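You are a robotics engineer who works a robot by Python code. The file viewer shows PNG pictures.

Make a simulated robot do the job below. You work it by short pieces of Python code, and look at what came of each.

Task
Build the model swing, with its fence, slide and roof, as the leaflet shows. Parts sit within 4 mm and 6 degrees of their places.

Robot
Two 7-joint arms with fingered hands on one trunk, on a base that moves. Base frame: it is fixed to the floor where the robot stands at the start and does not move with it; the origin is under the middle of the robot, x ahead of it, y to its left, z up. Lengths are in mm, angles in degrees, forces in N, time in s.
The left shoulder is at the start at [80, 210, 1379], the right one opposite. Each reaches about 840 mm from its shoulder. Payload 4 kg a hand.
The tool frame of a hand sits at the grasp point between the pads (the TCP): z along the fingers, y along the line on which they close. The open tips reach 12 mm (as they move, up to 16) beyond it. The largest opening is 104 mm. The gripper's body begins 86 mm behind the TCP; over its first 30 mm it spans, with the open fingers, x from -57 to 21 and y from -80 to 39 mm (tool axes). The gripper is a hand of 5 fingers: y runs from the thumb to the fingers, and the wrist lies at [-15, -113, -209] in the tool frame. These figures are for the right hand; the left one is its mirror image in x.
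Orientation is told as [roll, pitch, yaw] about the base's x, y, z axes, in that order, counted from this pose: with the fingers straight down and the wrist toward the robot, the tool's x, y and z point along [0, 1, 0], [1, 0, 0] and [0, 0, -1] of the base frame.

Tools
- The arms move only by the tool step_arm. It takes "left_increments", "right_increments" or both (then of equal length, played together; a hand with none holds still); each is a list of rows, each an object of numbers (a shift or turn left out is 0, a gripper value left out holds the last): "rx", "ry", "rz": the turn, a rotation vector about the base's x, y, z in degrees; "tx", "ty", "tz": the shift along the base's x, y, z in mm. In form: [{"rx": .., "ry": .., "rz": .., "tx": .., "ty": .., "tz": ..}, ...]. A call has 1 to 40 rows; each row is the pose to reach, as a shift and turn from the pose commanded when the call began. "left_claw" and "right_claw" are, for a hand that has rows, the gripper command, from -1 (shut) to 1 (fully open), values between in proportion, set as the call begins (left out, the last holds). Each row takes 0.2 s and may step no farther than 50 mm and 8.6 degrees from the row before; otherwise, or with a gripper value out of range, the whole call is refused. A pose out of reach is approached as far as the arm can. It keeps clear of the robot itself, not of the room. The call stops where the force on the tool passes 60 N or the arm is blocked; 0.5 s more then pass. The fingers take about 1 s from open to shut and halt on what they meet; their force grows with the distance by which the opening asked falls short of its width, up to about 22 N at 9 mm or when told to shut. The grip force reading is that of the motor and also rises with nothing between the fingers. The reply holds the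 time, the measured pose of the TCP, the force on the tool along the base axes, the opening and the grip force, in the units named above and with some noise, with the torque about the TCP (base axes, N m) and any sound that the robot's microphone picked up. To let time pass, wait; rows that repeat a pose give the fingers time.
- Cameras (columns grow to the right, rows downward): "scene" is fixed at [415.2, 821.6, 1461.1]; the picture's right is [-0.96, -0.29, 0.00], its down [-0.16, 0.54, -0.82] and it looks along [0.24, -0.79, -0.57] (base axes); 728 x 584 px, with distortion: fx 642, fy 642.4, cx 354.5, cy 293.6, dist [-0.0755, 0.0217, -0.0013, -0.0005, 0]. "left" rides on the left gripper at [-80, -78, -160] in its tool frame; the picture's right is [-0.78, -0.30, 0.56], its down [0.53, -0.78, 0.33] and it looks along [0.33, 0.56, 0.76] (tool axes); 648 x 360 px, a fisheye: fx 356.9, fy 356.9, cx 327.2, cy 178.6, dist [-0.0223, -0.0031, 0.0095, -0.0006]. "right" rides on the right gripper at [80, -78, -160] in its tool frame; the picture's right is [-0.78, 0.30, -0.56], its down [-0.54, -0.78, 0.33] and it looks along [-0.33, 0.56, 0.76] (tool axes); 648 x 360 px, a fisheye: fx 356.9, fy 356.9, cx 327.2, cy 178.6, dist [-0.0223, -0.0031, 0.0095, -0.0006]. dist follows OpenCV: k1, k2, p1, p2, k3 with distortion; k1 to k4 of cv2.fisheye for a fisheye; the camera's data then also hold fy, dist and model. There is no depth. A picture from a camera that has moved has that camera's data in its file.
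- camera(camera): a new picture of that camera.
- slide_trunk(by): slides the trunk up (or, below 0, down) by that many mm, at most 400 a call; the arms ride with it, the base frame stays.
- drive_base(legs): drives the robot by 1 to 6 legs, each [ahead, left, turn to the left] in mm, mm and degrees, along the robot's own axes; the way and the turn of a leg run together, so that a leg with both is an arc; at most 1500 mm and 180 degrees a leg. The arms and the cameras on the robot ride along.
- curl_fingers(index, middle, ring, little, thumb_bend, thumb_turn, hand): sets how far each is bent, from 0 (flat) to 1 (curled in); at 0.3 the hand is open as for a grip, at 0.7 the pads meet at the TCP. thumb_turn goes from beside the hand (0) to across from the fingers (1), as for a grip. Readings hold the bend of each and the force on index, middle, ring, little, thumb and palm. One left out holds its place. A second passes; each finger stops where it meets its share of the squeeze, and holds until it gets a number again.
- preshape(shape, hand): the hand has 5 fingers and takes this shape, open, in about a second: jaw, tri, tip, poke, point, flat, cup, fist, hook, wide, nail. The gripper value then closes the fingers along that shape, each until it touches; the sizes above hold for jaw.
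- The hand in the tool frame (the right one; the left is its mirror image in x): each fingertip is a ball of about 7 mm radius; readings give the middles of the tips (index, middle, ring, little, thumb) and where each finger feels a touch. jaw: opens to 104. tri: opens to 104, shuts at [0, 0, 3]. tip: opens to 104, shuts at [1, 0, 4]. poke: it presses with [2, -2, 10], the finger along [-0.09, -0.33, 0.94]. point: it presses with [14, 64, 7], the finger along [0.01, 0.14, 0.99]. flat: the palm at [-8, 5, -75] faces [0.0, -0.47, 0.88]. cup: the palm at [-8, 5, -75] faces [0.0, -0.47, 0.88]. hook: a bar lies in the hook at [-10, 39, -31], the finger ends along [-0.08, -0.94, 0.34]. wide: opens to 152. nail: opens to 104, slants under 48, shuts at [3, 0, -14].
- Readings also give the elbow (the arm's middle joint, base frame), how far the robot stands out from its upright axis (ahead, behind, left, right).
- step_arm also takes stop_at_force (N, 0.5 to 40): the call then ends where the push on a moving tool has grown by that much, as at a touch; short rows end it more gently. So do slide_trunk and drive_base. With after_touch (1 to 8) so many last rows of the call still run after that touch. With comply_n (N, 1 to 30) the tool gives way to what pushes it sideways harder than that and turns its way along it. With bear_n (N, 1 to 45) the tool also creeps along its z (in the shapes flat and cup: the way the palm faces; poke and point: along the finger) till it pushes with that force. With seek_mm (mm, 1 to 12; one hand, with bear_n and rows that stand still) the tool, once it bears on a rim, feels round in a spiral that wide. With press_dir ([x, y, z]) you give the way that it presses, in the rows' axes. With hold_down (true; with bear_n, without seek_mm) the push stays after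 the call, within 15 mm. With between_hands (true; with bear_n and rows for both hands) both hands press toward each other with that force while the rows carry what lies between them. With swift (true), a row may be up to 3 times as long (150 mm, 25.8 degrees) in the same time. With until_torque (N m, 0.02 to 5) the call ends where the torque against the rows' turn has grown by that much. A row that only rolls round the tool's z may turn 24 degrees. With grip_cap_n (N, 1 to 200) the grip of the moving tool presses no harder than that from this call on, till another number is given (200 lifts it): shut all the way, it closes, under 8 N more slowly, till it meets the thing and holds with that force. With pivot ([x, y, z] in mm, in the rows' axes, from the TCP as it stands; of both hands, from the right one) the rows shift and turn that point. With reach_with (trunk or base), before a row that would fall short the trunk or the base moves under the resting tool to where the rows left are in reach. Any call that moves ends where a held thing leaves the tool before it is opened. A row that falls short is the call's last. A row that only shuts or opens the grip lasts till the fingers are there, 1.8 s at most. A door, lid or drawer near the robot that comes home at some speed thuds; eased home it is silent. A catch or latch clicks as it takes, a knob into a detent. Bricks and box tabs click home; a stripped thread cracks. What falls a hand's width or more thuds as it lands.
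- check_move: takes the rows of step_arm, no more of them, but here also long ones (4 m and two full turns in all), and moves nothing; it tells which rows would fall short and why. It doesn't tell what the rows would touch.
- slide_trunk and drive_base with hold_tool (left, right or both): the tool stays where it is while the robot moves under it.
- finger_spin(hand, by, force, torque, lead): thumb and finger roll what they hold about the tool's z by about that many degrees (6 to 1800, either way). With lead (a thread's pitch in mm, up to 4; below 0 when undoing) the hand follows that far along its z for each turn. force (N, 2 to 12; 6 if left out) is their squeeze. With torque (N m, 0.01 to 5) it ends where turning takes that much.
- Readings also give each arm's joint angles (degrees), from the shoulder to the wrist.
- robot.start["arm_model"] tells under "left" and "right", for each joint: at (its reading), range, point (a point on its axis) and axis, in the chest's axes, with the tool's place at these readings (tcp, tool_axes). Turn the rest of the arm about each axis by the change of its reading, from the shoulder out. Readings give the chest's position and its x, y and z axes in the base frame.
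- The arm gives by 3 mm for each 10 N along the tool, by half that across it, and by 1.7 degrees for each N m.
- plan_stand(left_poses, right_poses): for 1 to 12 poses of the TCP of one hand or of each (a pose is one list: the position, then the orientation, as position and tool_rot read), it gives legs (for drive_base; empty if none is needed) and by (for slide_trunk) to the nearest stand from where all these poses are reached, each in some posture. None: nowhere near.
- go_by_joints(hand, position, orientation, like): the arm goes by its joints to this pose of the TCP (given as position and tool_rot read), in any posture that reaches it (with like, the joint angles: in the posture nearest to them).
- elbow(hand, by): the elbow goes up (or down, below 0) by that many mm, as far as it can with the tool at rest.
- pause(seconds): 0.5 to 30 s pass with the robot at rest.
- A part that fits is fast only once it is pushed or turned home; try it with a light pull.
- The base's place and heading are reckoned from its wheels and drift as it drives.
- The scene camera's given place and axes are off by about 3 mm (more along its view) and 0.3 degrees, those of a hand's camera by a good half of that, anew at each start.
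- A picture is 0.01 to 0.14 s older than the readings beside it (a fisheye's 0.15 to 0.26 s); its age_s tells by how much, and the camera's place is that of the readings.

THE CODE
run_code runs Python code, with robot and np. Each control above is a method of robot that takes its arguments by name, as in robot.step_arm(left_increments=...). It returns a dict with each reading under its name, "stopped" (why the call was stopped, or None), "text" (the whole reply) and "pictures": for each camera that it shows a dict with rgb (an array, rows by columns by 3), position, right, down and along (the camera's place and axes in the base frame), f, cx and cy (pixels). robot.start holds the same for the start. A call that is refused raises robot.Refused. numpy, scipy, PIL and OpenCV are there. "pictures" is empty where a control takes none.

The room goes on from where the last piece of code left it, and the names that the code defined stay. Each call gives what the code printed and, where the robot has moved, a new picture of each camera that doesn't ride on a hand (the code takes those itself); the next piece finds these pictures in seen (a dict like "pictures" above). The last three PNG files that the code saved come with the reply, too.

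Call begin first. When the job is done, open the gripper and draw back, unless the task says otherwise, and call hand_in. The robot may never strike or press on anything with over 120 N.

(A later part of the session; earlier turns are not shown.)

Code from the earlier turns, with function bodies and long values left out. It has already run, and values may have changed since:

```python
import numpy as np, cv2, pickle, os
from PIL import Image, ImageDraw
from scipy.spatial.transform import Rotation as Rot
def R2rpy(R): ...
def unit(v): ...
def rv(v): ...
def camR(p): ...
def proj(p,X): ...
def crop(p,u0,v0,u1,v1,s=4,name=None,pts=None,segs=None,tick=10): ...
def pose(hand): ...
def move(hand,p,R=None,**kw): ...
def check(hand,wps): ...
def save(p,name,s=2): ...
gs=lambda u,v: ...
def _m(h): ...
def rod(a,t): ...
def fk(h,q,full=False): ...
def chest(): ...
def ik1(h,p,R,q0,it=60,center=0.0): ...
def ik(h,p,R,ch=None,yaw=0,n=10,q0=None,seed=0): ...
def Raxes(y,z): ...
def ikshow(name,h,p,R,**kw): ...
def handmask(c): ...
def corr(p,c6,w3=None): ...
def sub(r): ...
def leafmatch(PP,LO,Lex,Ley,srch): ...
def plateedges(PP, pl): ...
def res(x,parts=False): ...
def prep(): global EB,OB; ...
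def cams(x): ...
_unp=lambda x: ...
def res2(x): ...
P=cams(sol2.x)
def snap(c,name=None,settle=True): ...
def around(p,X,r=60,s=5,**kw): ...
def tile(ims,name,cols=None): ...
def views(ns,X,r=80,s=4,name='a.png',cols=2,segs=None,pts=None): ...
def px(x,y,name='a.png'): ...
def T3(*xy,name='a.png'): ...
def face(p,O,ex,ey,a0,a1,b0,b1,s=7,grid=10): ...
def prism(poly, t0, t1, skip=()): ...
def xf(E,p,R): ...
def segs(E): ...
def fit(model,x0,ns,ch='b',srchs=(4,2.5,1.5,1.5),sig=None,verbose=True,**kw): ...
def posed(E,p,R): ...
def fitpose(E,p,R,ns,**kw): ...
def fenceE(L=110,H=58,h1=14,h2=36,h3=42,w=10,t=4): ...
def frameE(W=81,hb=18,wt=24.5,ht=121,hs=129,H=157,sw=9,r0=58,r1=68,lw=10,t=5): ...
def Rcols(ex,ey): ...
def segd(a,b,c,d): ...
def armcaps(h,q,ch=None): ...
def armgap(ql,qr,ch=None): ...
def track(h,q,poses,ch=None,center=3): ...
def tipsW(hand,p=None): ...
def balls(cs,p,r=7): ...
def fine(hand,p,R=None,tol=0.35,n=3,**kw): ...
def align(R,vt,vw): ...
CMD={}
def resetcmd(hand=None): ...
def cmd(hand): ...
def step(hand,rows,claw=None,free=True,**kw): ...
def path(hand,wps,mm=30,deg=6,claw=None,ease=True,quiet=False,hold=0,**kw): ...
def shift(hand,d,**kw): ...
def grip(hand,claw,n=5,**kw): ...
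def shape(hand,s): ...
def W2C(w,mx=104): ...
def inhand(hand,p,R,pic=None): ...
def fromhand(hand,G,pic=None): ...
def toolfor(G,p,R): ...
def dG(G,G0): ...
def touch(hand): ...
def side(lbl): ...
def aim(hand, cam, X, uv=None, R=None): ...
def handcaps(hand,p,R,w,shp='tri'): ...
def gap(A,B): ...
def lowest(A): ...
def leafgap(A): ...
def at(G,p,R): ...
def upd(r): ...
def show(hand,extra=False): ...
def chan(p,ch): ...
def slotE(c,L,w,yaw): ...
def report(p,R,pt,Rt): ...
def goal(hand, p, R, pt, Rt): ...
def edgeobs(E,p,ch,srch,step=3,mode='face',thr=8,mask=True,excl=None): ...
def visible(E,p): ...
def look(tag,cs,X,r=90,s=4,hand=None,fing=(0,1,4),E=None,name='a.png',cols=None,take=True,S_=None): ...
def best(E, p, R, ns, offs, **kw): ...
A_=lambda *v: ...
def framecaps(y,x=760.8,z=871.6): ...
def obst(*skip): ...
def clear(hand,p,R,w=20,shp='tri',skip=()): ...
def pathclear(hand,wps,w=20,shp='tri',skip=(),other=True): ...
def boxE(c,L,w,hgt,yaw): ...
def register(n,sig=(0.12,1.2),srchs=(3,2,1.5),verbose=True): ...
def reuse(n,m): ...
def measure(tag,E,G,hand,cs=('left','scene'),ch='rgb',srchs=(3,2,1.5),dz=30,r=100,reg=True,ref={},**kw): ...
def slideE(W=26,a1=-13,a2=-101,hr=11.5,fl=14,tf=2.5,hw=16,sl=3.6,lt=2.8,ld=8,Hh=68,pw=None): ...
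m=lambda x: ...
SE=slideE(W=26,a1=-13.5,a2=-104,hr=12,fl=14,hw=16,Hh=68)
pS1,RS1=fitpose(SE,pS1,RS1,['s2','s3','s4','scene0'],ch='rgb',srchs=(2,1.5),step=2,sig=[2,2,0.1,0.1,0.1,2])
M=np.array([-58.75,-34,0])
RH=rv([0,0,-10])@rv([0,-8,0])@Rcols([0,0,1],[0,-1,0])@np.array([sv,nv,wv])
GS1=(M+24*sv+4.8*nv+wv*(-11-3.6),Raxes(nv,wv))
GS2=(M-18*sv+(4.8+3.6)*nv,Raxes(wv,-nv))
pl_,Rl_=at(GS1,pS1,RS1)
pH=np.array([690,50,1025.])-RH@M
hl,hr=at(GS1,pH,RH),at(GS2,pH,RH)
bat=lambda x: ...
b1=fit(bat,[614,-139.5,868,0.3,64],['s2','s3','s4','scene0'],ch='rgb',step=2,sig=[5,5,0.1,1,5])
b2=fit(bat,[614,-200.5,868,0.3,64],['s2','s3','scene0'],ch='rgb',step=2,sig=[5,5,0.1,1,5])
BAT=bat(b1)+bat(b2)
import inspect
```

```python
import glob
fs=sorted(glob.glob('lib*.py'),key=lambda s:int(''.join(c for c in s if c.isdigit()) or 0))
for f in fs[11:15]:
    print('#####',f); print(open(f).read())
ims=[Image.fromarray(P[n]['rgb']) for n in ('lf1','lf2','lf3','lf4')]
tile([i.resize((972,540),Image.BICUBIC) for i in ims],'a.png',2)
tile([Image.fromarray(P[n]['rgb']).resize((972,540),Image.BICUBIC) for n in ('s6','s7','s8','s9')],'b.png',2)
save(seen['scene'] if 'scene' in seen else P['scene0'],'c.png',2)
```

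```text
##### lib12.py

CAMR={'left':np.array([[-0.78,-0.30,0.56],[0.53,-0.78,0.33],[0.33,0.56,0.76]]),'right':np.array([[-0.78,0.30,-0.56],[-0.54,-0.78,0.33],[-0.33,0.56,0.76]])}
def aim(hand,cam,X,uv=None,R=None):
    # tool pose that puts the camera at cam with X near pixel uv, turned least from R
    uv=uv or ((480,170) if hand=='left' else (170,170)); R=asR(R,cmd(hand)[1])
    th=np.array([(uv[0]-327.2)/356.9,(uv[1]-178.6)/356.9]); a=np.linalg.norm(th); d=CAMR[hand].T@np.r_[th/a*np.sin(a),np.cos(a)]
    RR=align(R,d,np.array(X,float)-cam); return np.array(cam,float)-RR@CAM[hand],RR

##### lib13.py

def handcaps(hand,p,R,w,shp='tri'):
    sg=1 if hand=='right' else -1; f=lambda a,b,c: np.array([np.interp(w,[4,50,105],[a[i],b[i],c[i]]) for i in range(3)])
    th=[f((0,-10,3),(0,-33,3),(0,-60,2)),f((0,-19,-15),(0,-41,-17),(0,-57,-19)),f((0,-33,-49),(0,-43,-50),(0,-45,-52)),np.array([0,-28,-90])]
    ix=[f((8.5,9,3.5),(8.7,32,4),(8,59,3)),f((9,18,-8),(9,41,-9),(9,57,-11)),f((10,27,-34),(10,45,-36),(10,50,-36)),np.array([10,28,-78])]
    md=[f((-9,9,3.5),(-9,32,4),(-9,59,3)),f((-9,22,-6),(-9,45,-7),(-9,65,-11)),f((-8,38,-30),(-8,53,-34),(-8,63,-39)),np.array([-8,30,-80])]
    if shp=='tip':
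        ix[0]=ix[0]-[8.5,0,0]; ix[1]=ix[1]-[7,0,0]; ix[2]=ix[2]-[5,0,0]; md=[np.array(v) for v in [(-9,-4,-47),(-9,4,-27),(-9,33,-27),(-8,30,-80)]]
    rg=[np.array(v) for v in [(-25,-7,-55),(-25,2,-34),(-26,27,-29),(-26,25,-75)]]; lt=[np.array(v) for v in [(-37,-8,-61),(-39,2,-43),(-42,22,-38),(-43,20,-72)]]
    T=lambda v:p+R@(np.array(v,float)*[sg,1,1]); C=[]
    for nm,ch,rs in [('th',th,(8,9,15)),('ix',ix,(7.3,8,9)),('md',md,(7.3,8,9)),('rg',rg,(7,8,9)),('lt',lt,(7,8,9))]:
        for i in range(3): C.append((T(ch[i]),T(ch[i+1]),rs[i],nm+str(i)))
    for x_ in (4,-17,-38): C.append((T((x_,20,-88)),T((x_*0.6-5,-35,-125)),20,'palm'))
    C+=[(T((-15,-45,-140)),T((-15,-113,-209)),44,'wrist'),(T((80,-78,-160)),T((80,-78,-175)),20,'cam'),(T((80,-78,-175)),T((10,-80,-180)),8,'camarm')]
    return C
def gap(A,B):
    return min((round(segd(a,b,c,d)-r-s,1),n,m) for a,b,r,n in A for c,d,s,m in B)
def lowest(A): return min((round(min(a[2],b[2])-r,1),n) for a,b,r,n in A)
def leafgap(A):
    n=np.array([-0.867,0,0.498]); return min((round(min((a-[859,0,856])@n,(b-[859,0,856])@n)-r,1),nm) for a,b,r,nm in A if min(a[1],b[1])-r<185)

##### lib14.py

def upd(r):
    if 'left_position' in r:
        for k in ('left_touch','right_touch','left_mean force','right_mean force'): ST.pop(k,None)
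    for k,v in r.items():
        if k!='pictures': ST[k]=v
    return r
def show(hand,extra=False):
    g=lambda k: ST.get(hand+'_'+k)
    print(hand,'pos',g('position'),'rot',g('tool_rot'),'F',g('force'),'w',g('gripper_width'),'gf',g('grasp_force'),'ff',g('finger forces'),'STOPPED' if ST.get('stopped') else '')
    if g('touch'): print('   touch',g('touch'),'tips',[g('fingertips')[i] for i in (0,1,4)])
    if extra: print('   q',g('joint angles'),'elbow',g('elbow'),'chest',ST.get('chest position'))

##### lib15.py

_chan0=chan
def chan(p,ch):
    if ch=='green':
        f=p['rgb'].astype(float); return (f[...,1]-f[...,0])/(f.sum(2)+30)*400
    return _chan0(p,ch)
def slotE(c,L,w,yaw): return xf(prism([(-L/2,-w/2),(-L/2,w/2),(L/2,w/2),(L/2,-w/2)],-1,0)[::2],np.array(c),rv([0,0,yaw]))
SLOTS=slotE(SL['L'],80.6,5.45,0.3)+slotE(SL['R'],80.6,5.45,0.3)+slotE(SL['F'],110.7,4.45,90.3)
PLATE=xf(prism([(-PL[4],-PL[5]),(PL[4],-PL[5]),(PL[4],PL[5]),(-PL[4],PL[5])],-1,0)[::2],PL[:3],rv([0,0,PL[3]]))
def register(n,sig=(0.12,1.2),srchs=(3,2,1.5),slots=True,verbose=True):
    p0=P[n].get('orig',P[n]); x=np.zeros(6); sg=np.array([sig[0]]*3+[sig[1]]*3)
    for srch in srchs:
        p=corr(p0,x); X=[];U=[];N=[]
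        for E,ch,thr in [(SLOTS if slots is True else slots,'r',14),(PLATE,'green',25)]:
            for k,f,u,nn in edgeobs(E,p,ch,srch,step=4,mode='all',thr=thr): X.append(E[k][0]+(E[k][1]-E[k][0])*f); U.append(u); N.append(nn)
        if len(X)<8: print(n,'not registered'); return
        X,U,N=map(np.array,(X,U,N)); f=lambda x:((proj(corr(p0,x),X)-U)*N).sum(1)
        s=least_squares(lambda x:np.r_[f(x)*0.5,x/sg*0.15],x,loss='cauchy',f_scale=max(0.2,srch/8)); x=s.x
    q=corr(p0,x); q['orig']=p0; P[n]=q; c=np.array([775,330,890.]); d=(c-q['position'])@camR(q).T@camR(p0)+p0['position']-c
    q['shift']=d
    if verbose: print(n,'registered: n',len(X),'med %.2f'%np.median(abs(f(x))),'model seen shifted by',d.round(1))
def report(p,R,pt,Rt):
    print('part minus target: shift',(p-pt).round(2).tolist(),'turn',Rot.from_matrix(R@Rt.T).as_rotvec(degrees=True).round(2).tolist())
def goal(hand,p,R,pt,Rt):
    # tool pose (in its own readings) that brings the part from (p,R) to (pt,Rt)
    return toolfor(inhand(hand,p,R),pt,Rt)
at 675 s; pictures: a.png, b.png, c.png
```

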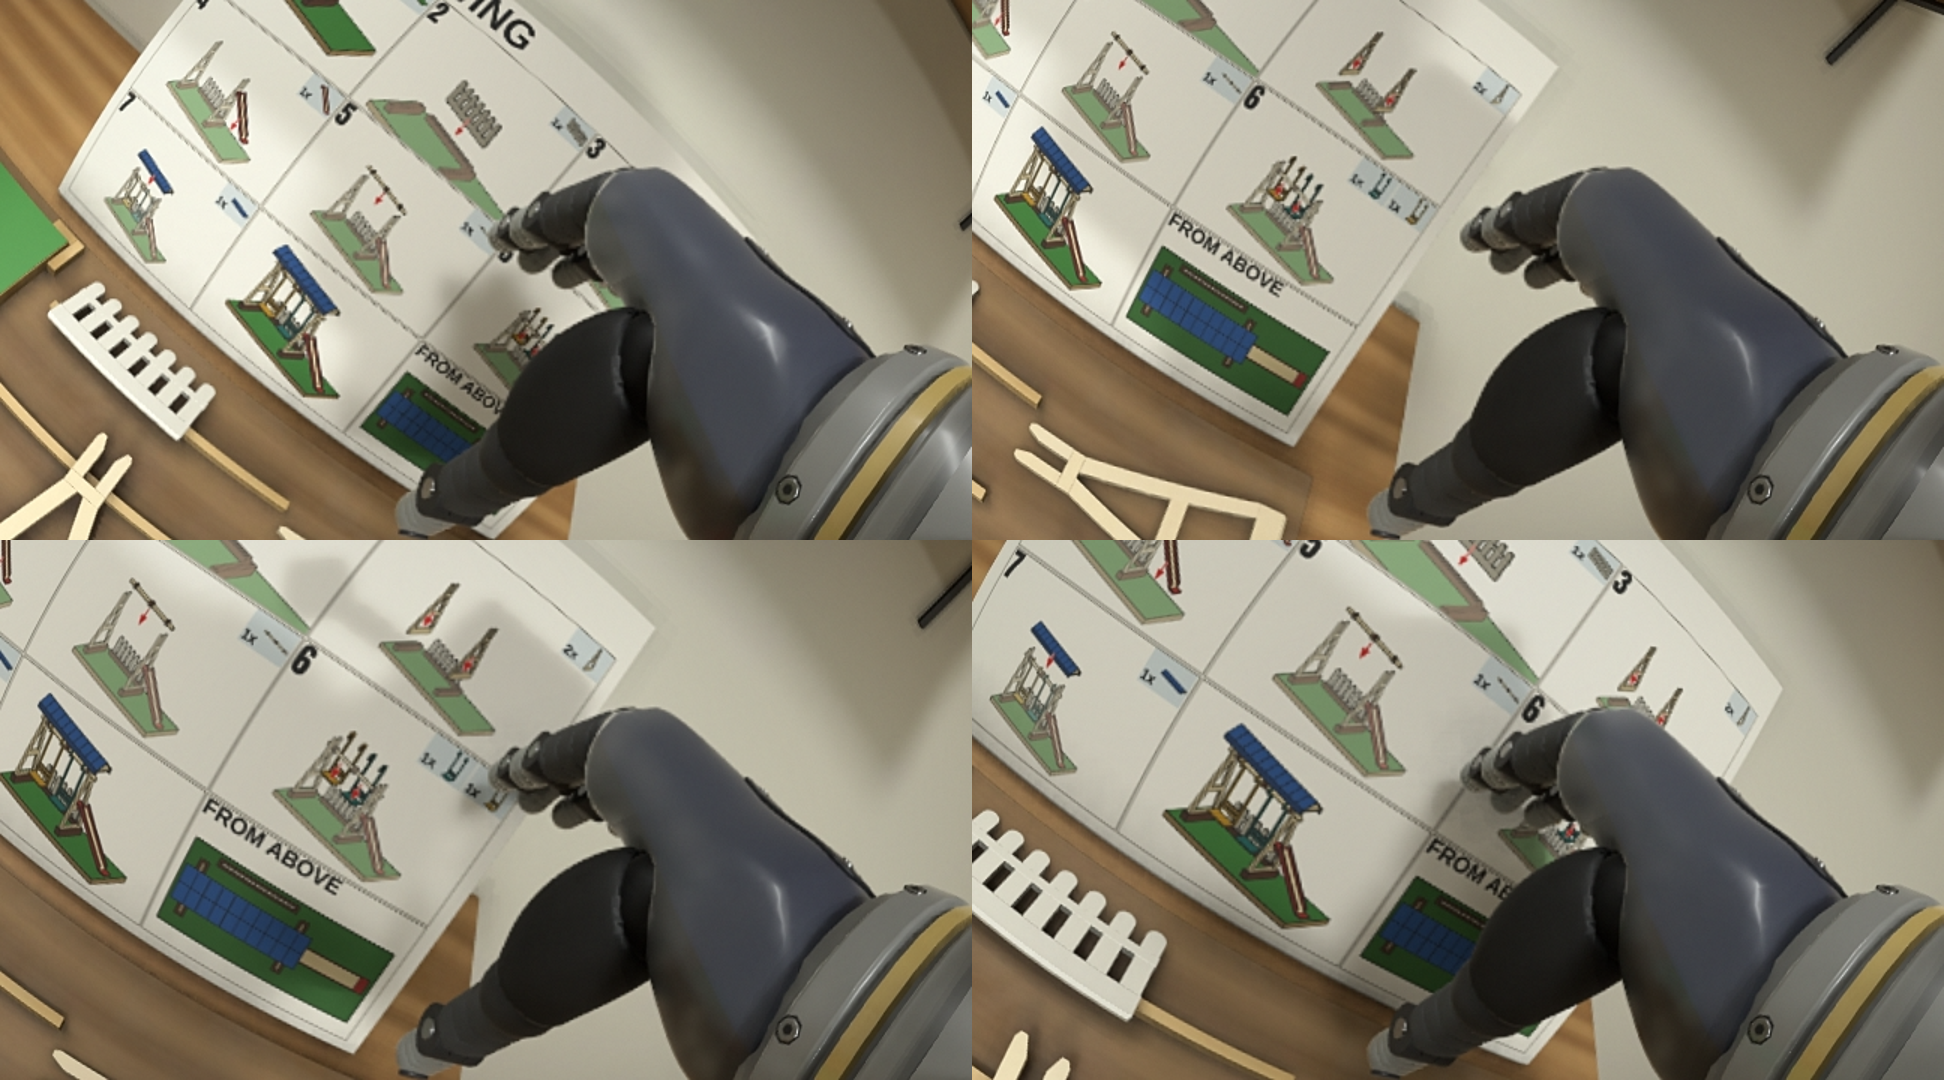

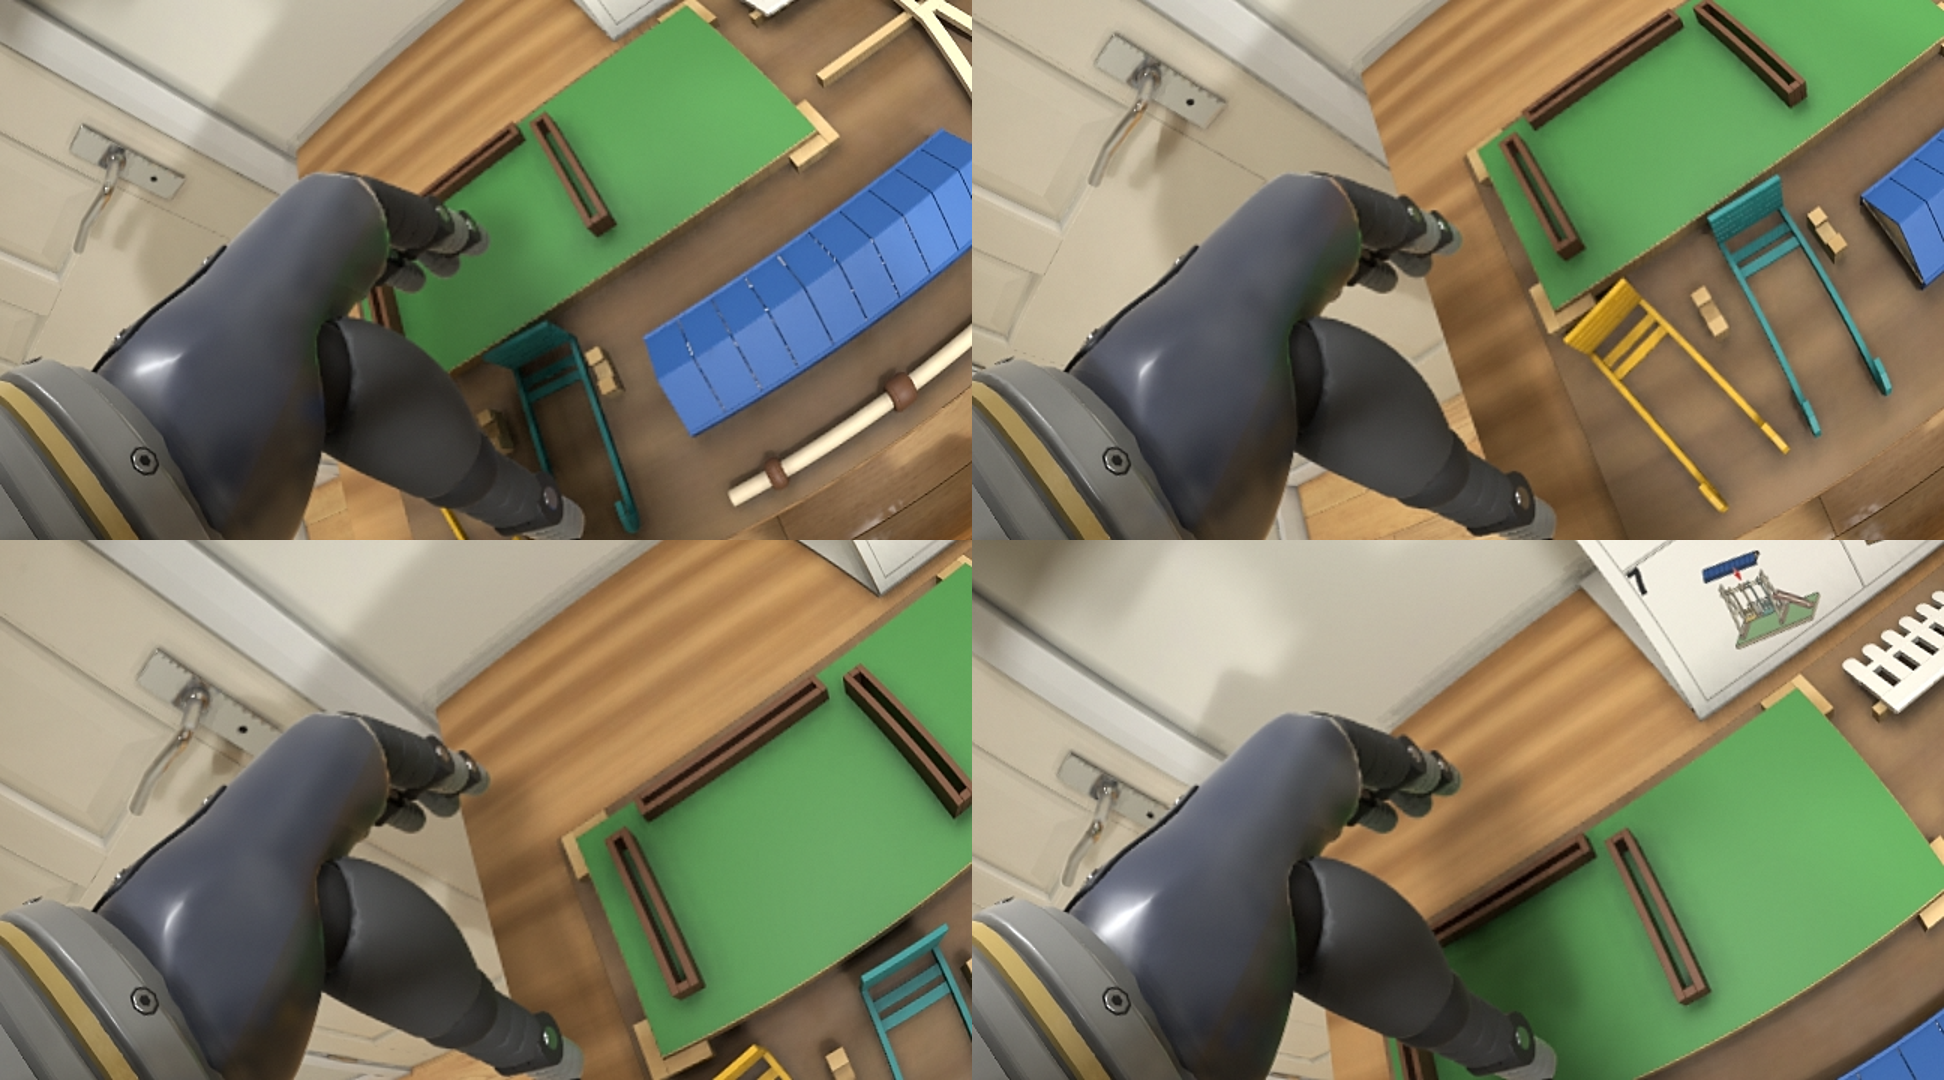

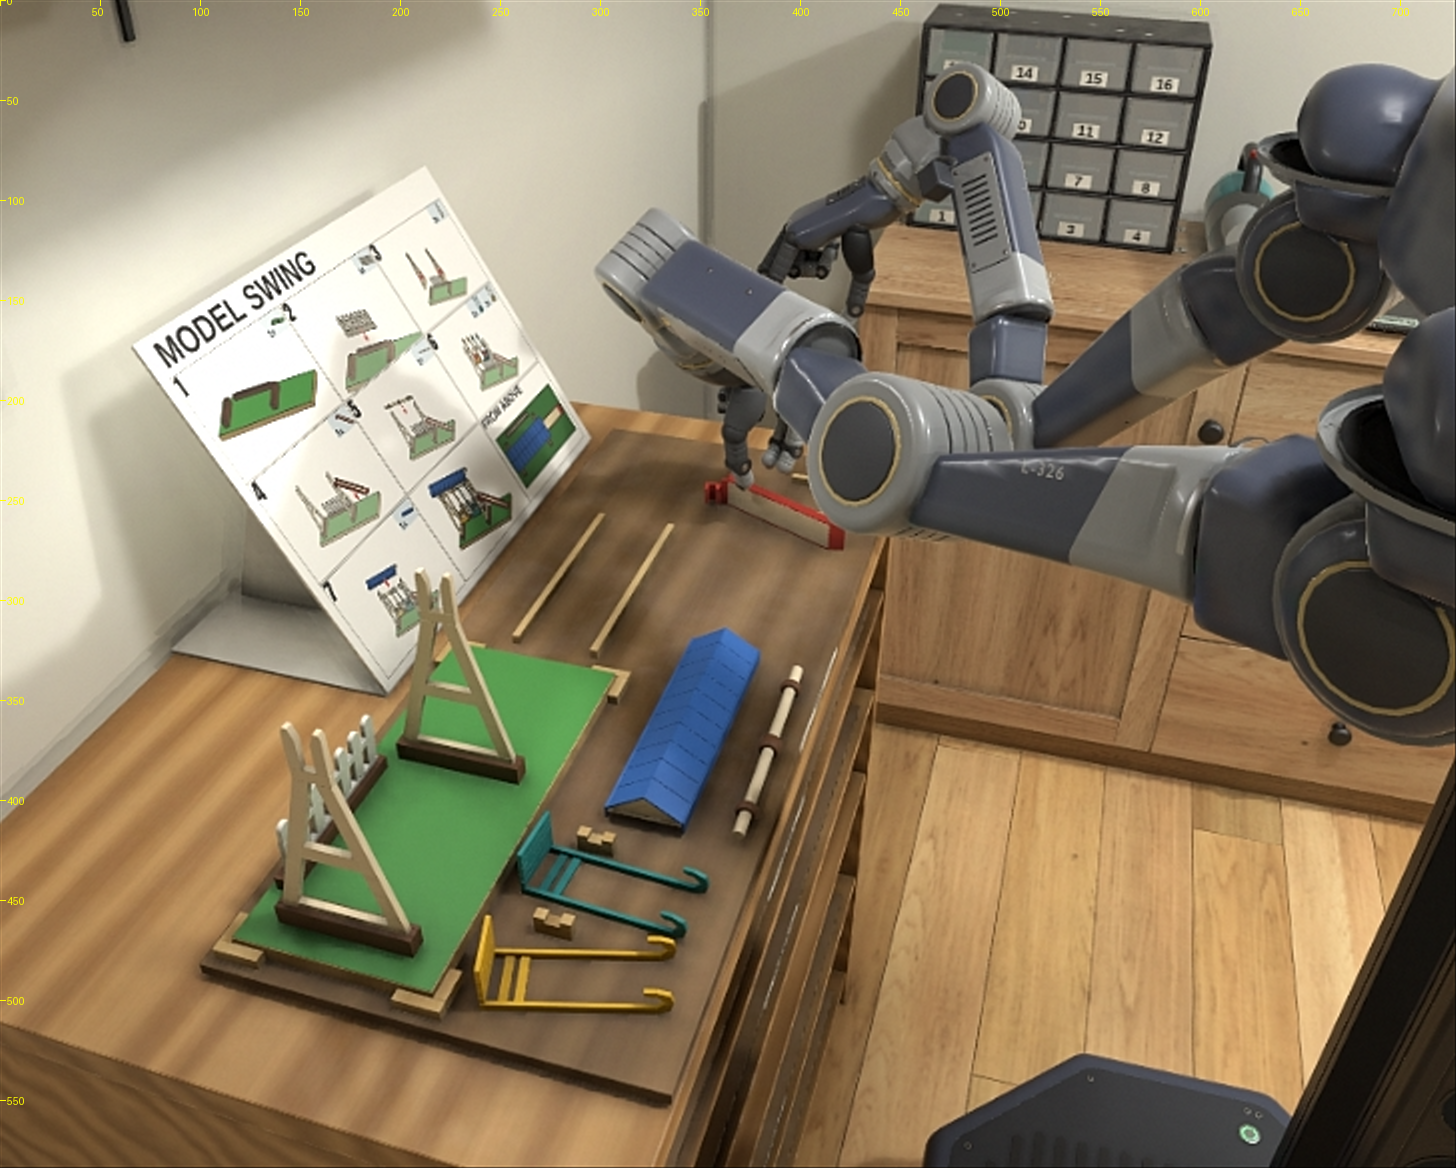

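```python
r=move('left',pl_+[1,2,0],Rl_,mm=4,stop_at_force=3)
show('left',True)
look('e1',['left','right','scene'],pl_,70,4.5,hand='left',E=xf(SE,pS1+[1.4,2.7,0.3],RS1),cols=3)
```

```text
left pos [660.0, -130.6, 887.4] rot [0.2, -0.6, -114.4] F [0.2, -0.3, 0.3] w 28.3 gf 0.1 ff [0.0, 0.0, 0.1, 0.0, 0.0, 0.1] 
   err [-0.3  0.9  0.1] 0.2 deg
left pos [660.0, -130.6, 887.4] rot [0.2, -0.6, -114.4] F [0.2, -0.3, 0.3] w 28.3 gf 0.1 ff [0.0, 0.0, 0.1, 0.0, 0.0, 0.1] 
   q [-35.5, 78.3, -24.1, 11.0, 60.2, -79.0, -78.9] elbow [493.1, 166.9, 1086.1] chest [174.4, 116.9, 1165.4]
at 678 s; pictures: scene, a.png
```

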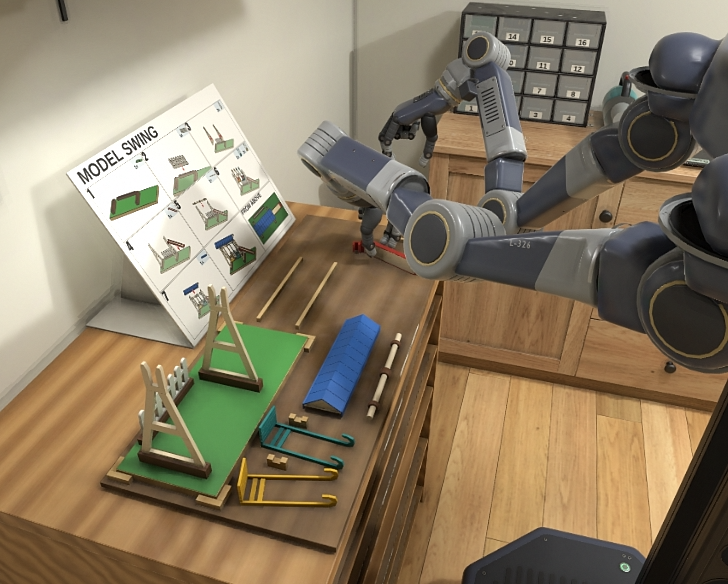

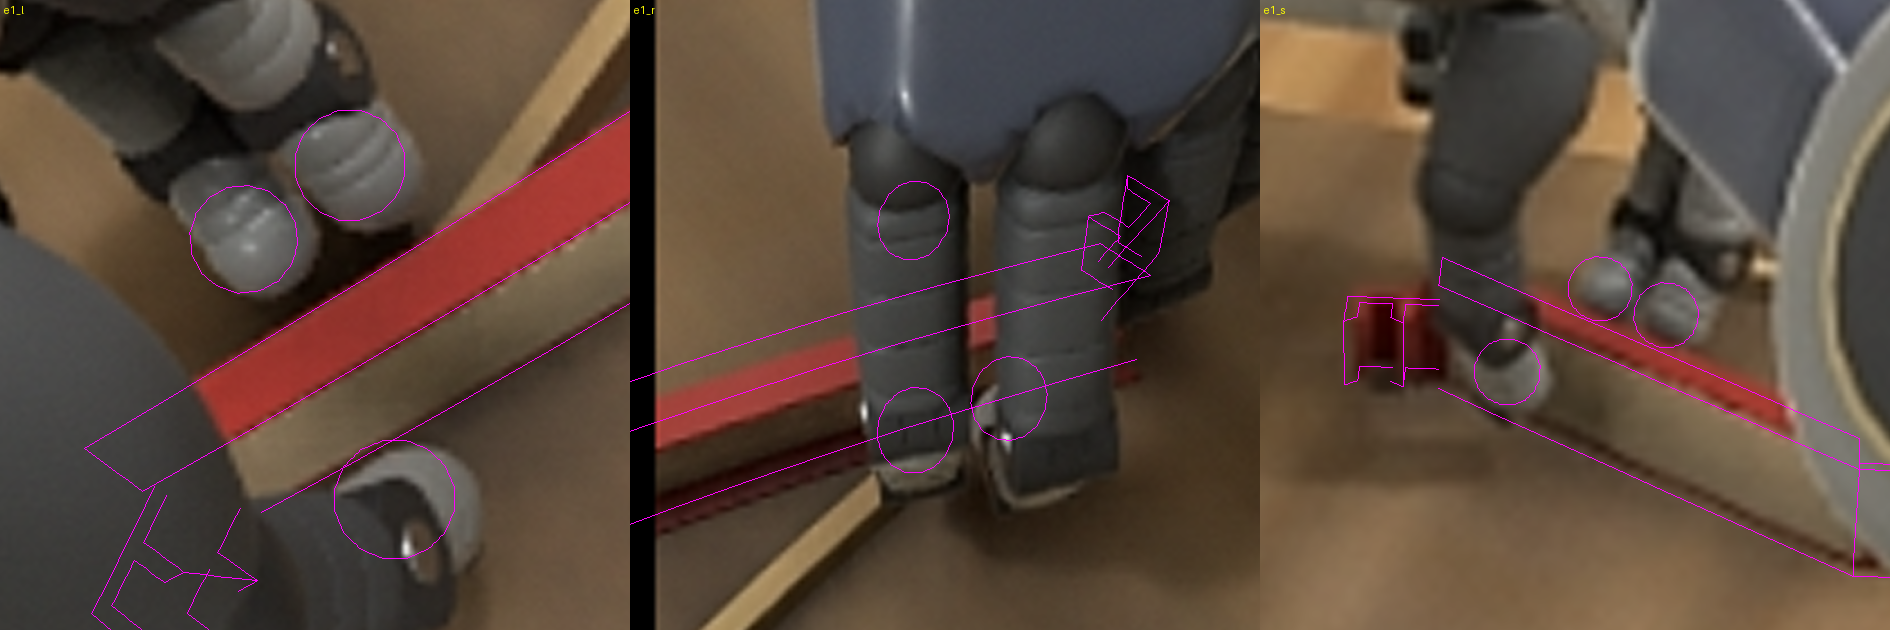

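```python
grip('left',-1,8,grip_cap_n=7); grip('left',-1,4,grip_cap_n=12)
look('e2',['left','right','scene'],pl_,70,4.5,hand='left',E=xf(SE,pS1+[1.4,2.7,0.3],RS1),cols=3)
GL=inhand('left',pS1+[1.4,2.7,0.3],RS1)
shift('left',[0,0,15],mm=5)
look('e3',['left','right','scene'],pose('left')[0],90,3.5,hand='left',E=xf(SE,*fromhand('left',GL)),cols=3,name='b.png')
```

```text
left pos [660.1, -130.7, 887.7] rot [0.3, -0.6, -114.4] F [1.0, -0.4, 0.8] w 1.5 gf 7.2 ff [2.2, 3.3, 0.1, 0.1, 5.1, 0.1] 
   touch [[-9.0, 4.4, -2.4], [7.7, -1.0, 4.1], None, None, [0.2, -5.1, -0.7]] tips [[-9.4, 6.0, 4.2], [8.8, 3.9, 3.8], [-0.1, -9.9, 2.3]]
left pos [660.1, -130.7, 887.7] rot [0.3, -0.6, -114.4] F [0.1, -0.5, 0.2] w 0.0 gf 11.9 ff [4.7, 5.8, 0.0, 0.0, 10.4, 0.0] 
   touch [[-9.2, 3.1, -2.2], [7.9, -1.5, 4.2], None, None, [0.1, -5.0, 0.8]] tips [[-8.5, 3.3, 3.5], [8.2, 3.0, 4.5], [0.5, -9.8, 2.0]]
left pos [661.2, -129.2, 904.1] rot [0.3, -0.6, -114.4] F [0.4, -0.6, 0.2] w 1.1 gf 12.0 ff [4.9, 5.9, 0.0, 0.0, 10.4, 0.0] 
   touch [[-8.4, 3.3, -2.5], [8.5, -1.1, 3.7], None, None, [1.3, -5.7, -0.3]] tips [[-9.5, 5.3, 4.7], [10.1, 2.9, 4.1], [0.5, -9.8, 2.0]]
   err [1.  2.  1.7] 0.2 deg
at 684 s; pictures: scene, a.png, b.png
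```

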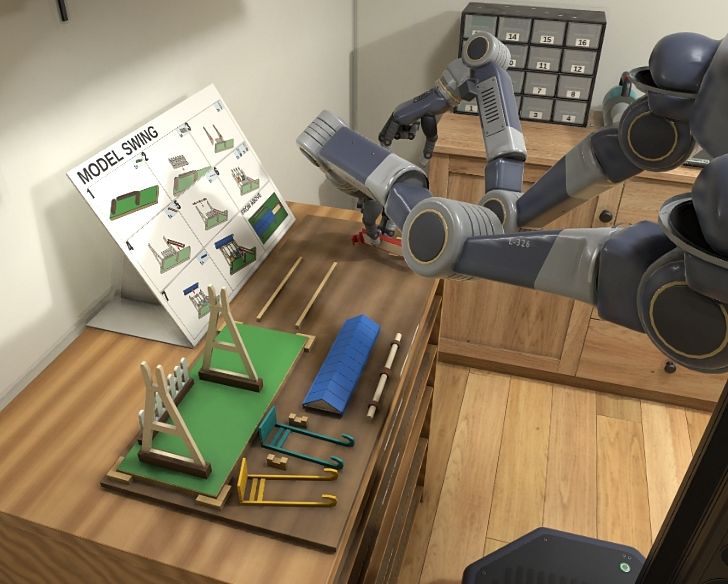

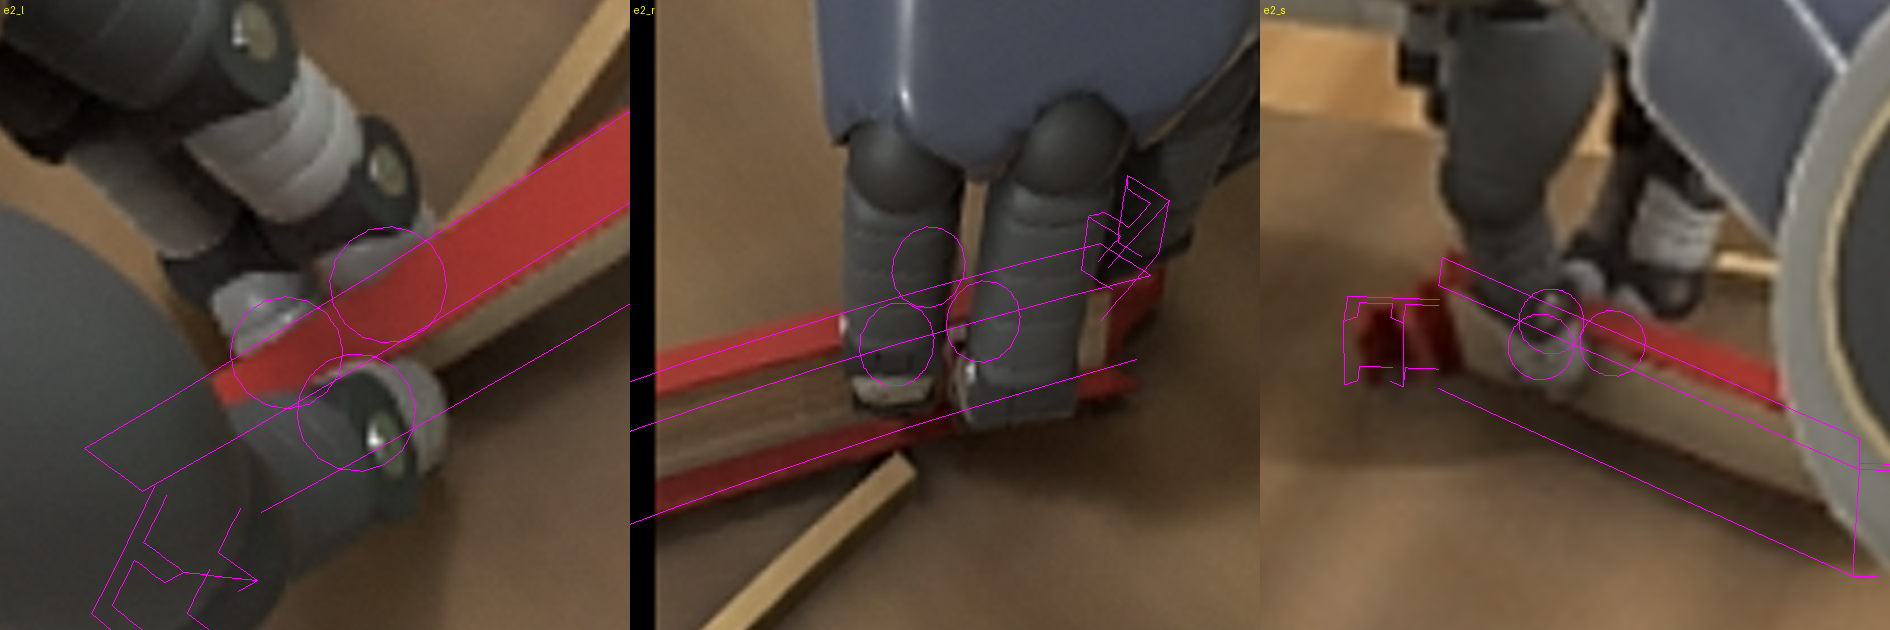

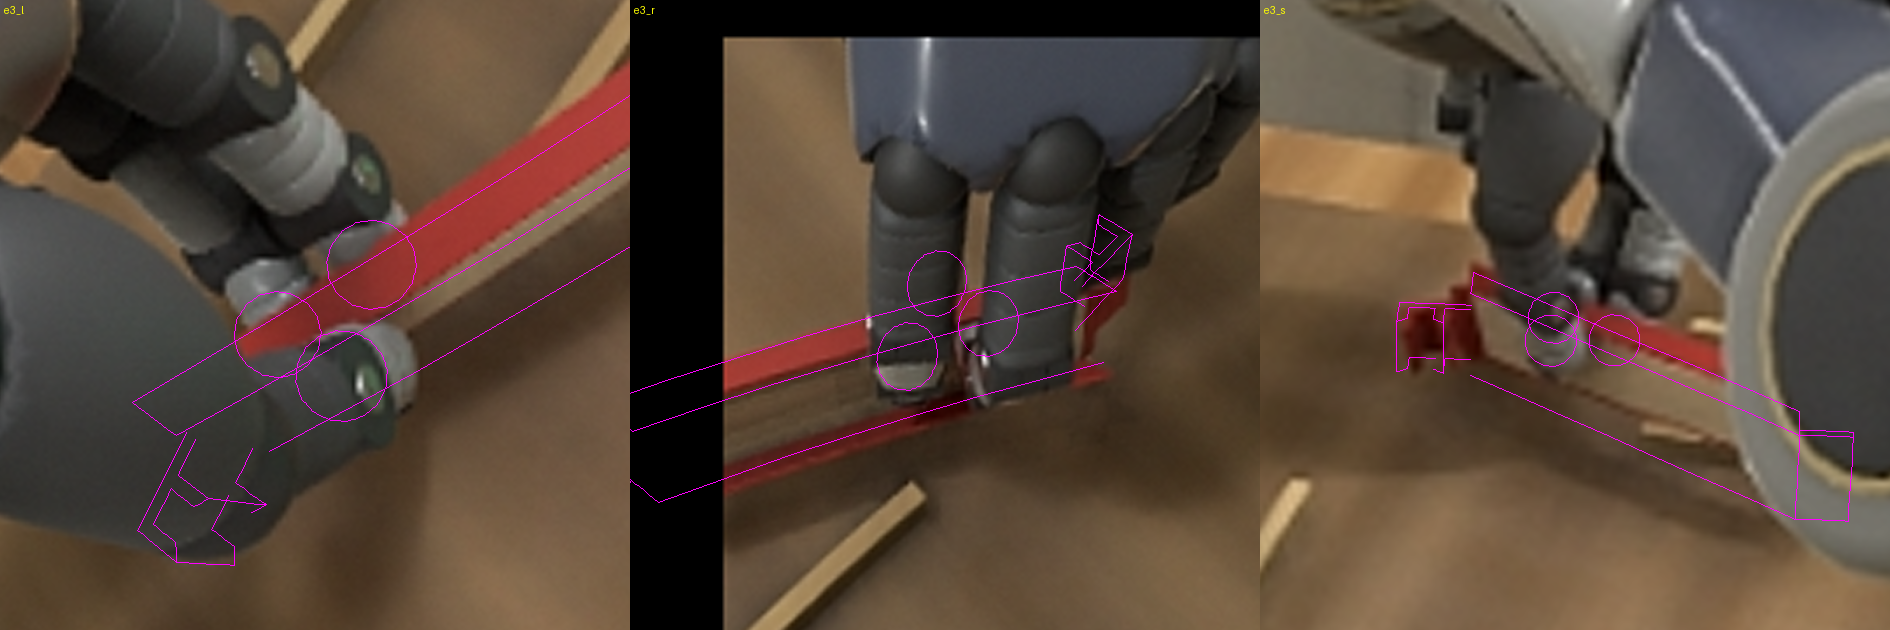

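```python
shift('left',[0,15,45],mm=10)
look('e4',['left','right','scene'],fromhand('left',GL)[0]+fromhand('left',GL)[1]@[-55,-30,0],170,2.6,E=xf(SE,*fromhand('left',GL)),cols=2,name='a.png')
print(hl[0],R2rpy(hl[1]),hr[0],R2rpy(hr[1]),pH,RH,GS1,GS2)
```

```text
left pos [660.8, -115.3, 948.5] rot [0.3, -0.6, -114.4] F [-0.3, -0.4, -0.1] w 1.1 gf 12.4 ff [4.9, 6.0, 0.1, 0.0, 10.3, 0.0] 
   touch [[-8.5, 2.8, -2.8], [8.3, -1.6, 4.5], None, None, [1.0, -5.3, -0.1]] tips [[-9.5, 5.3, 4.7], [10.1, 2.9, 4.1], [0.5, -9.8, 2.0]]
   err [0.3 0.3 0.6] 0.1 deg
[ 671.6   48.4 1046.7] [  98.    0. -100.] [ 691.    41.3 1007.2] [ 90.  -8. -10.] [ 682.2   59.6 1091.7] [[-0.  -0.2  1. ]
 [ 0.6 -0.8 -0.2]
 [ 0.8  0.6  0.1]] (array([-42.4, -15.7, -14.6]), array([[ 0.8, -0.6,  0. ],
       [ 0.6,  0.8,  0. ],
       [-0. ,  0. ,  1. ]])) (array([-78.2, -38.1,   0. ]), array([[ 0.8,  0. ,  0.6],
       [ 0.6,  0. , -0.8],
       [-0. ,  1. , -0. ]]))
at 686 s; pictures: scene, a.png
```

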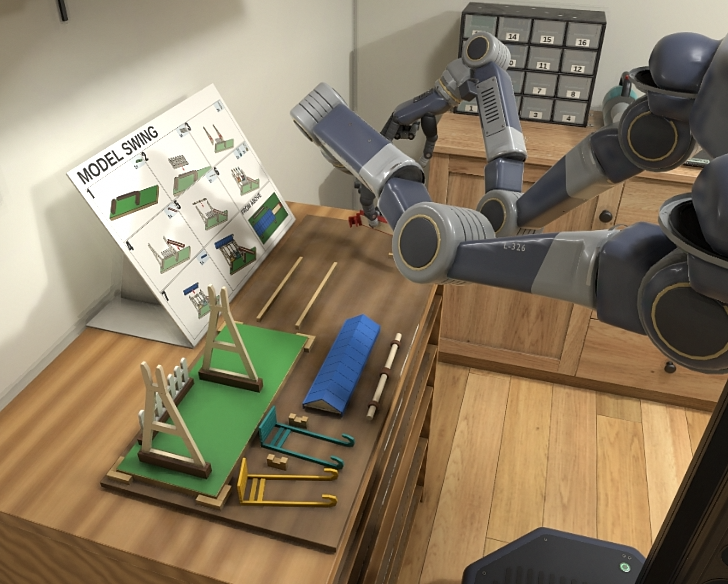

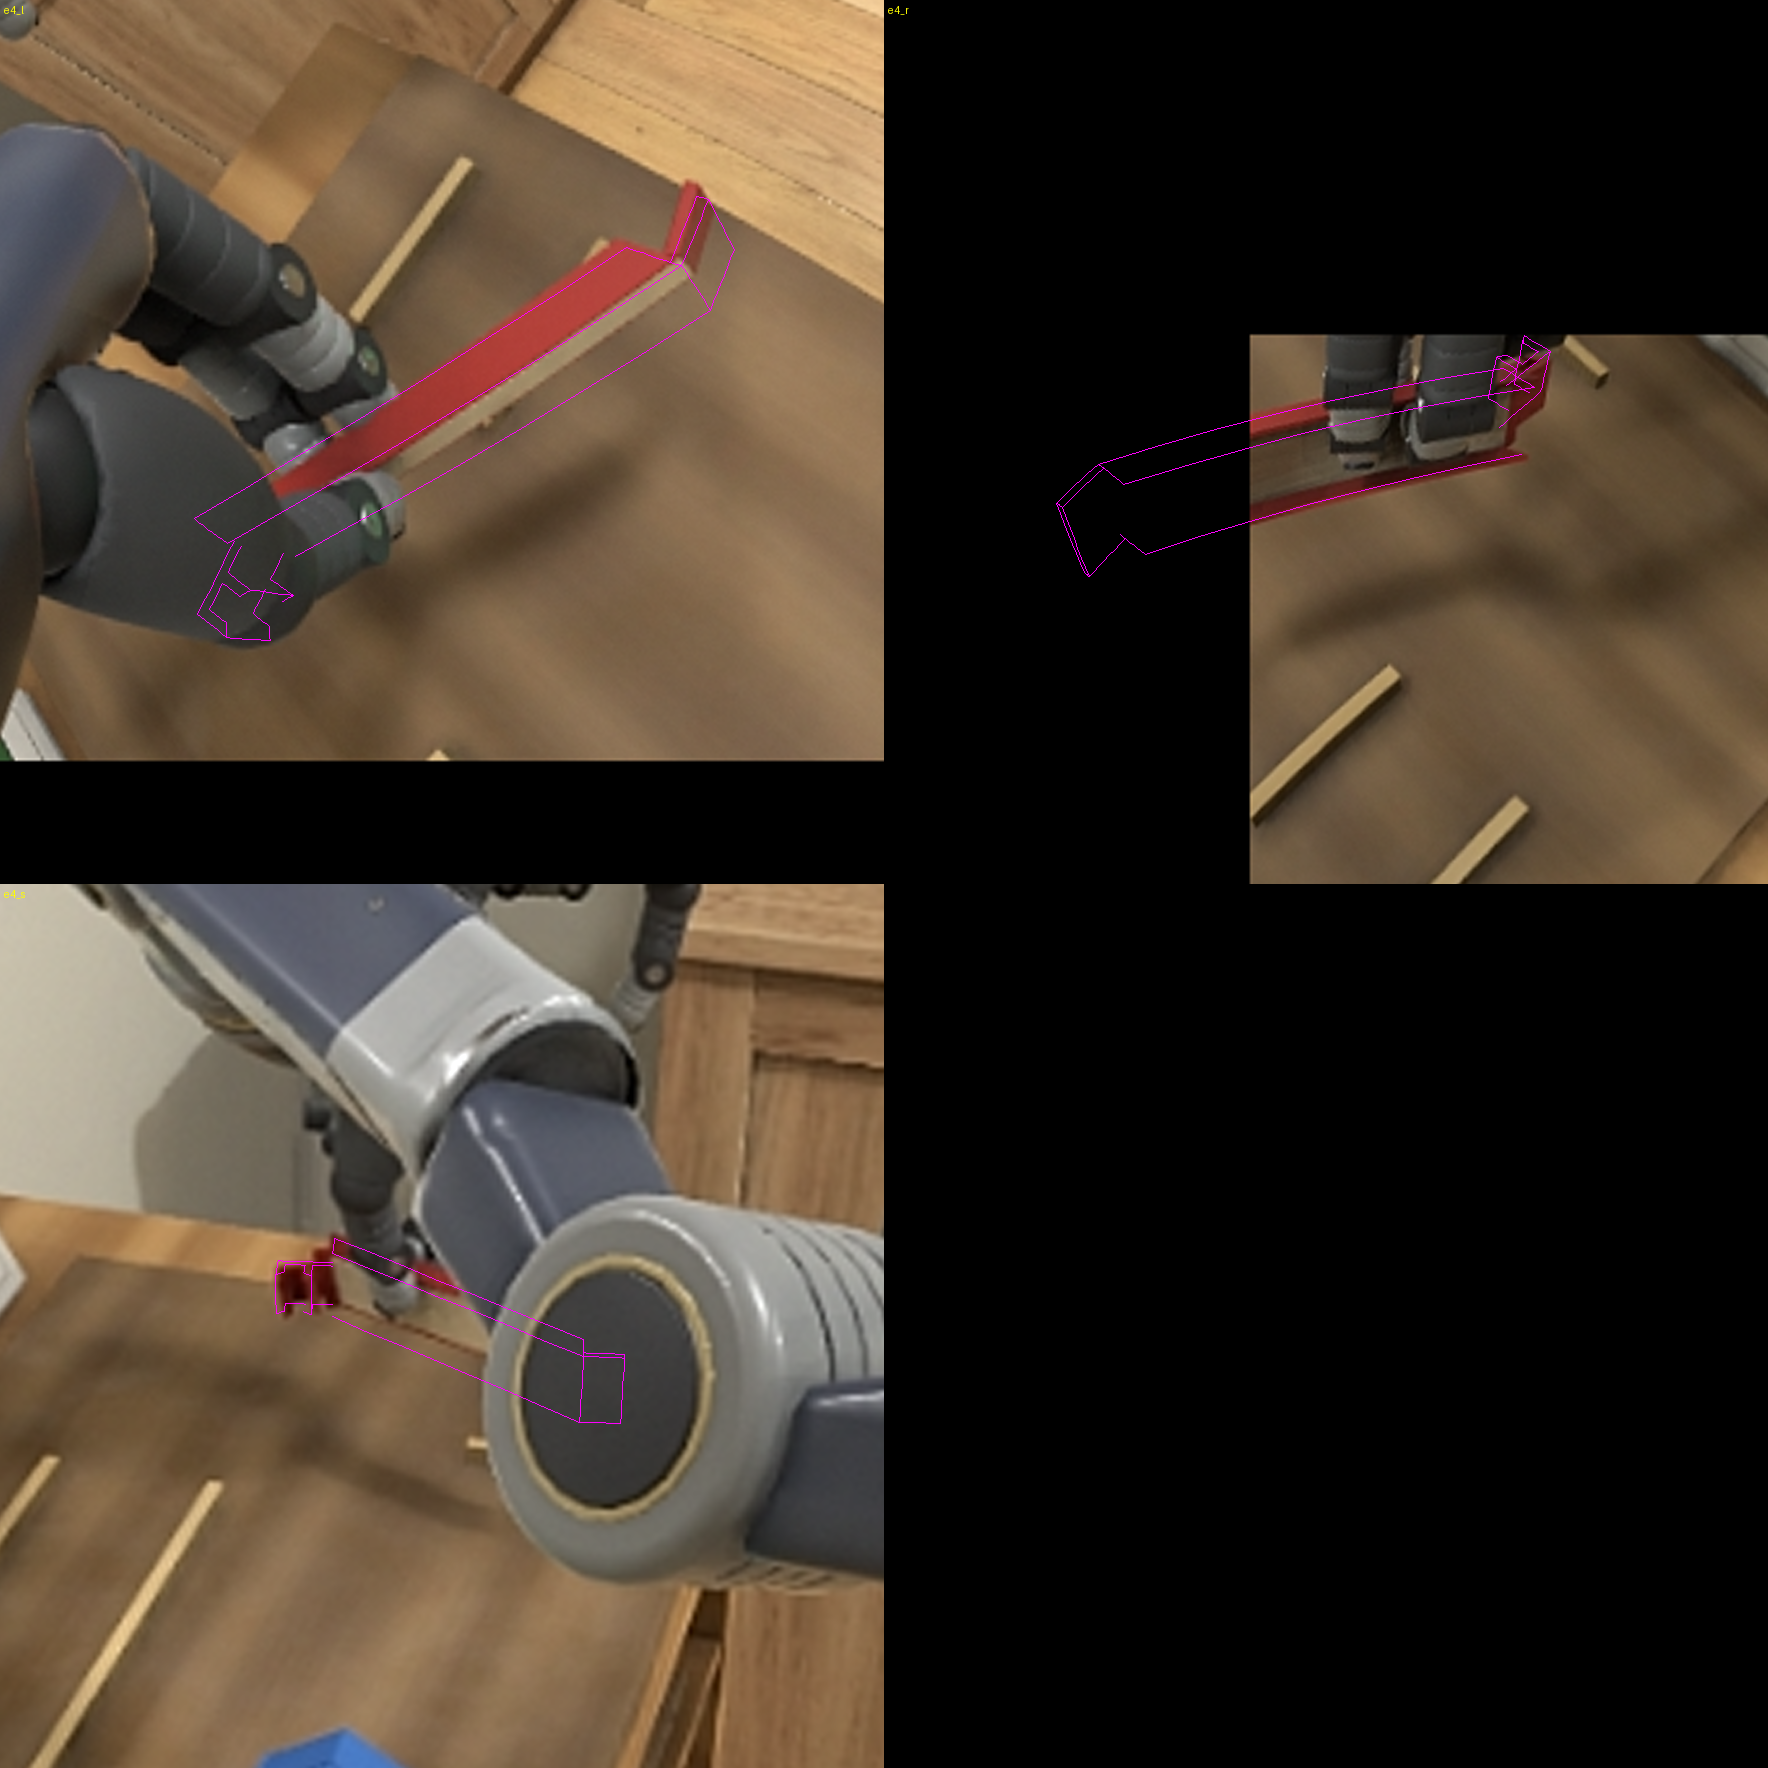

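```python
p,R=fromhand('left',GL); ax=R@unit([0.8,0.6,0]); c=p+R@np.array([-42.4,-15.7,-13])
outs=[]
for ang in (-30,-22,-15,15,22,30):
    Q=rv(ax*ang); pp,RR=fitpose(SE,c+Q@(p-c),Q@R,['e4_l','e4_s'],ch='rgb',srchs=(4,3,2,1.5),verbose=False,sig=[3,3,3,8,8,8])
    Ew=xf(SE,pp,RR); sc=0
    for n in ['e4_l','e4_s']:
        for k,f,u,nn in edgeobs(Ew,P[n],'rgb',1.5): sc+=np.exp(-0.5*(((proj(P[n],Ew[k][0]+(Ew[k][1]-Ew[k][0])*f)-u)@nn)/0.35)**2)
    print(ang,round(sc),(pp-p).round(1),Rot.from_matrix(RR@R.T).as_rotvec(degrees=True).round(1)); outs.append((sc,pp,RR))
_,pp,RR=max(outs,key=lambda o:o[0])
look('e4',['left','right','scene'],pp+RR@[-55,-30,0],130,2.4,E=xf(SE,pp,RR),cols=3,name='a.png',take=False)
```

```text
-30 78 [-0.6  0.3  0.3] [-20.4  11.    2.3]
-22 79 [-0.7  0.1  0.2] [-20.5  11.1   2.3]
-15 79 [-0.7  0.1  0.2] [-20.5  11.1   2.3]
15 95 [-0.   1.5  0.6] [-14.5   8.8   2.1]
22 45 [-0.3  2.8  1.5] [-4.9 -3.8  4. ]
30 94 [-0.4  1.7  0.8] [-14.8   8.5   2.2]
at 686 s; pictures: a.png
```

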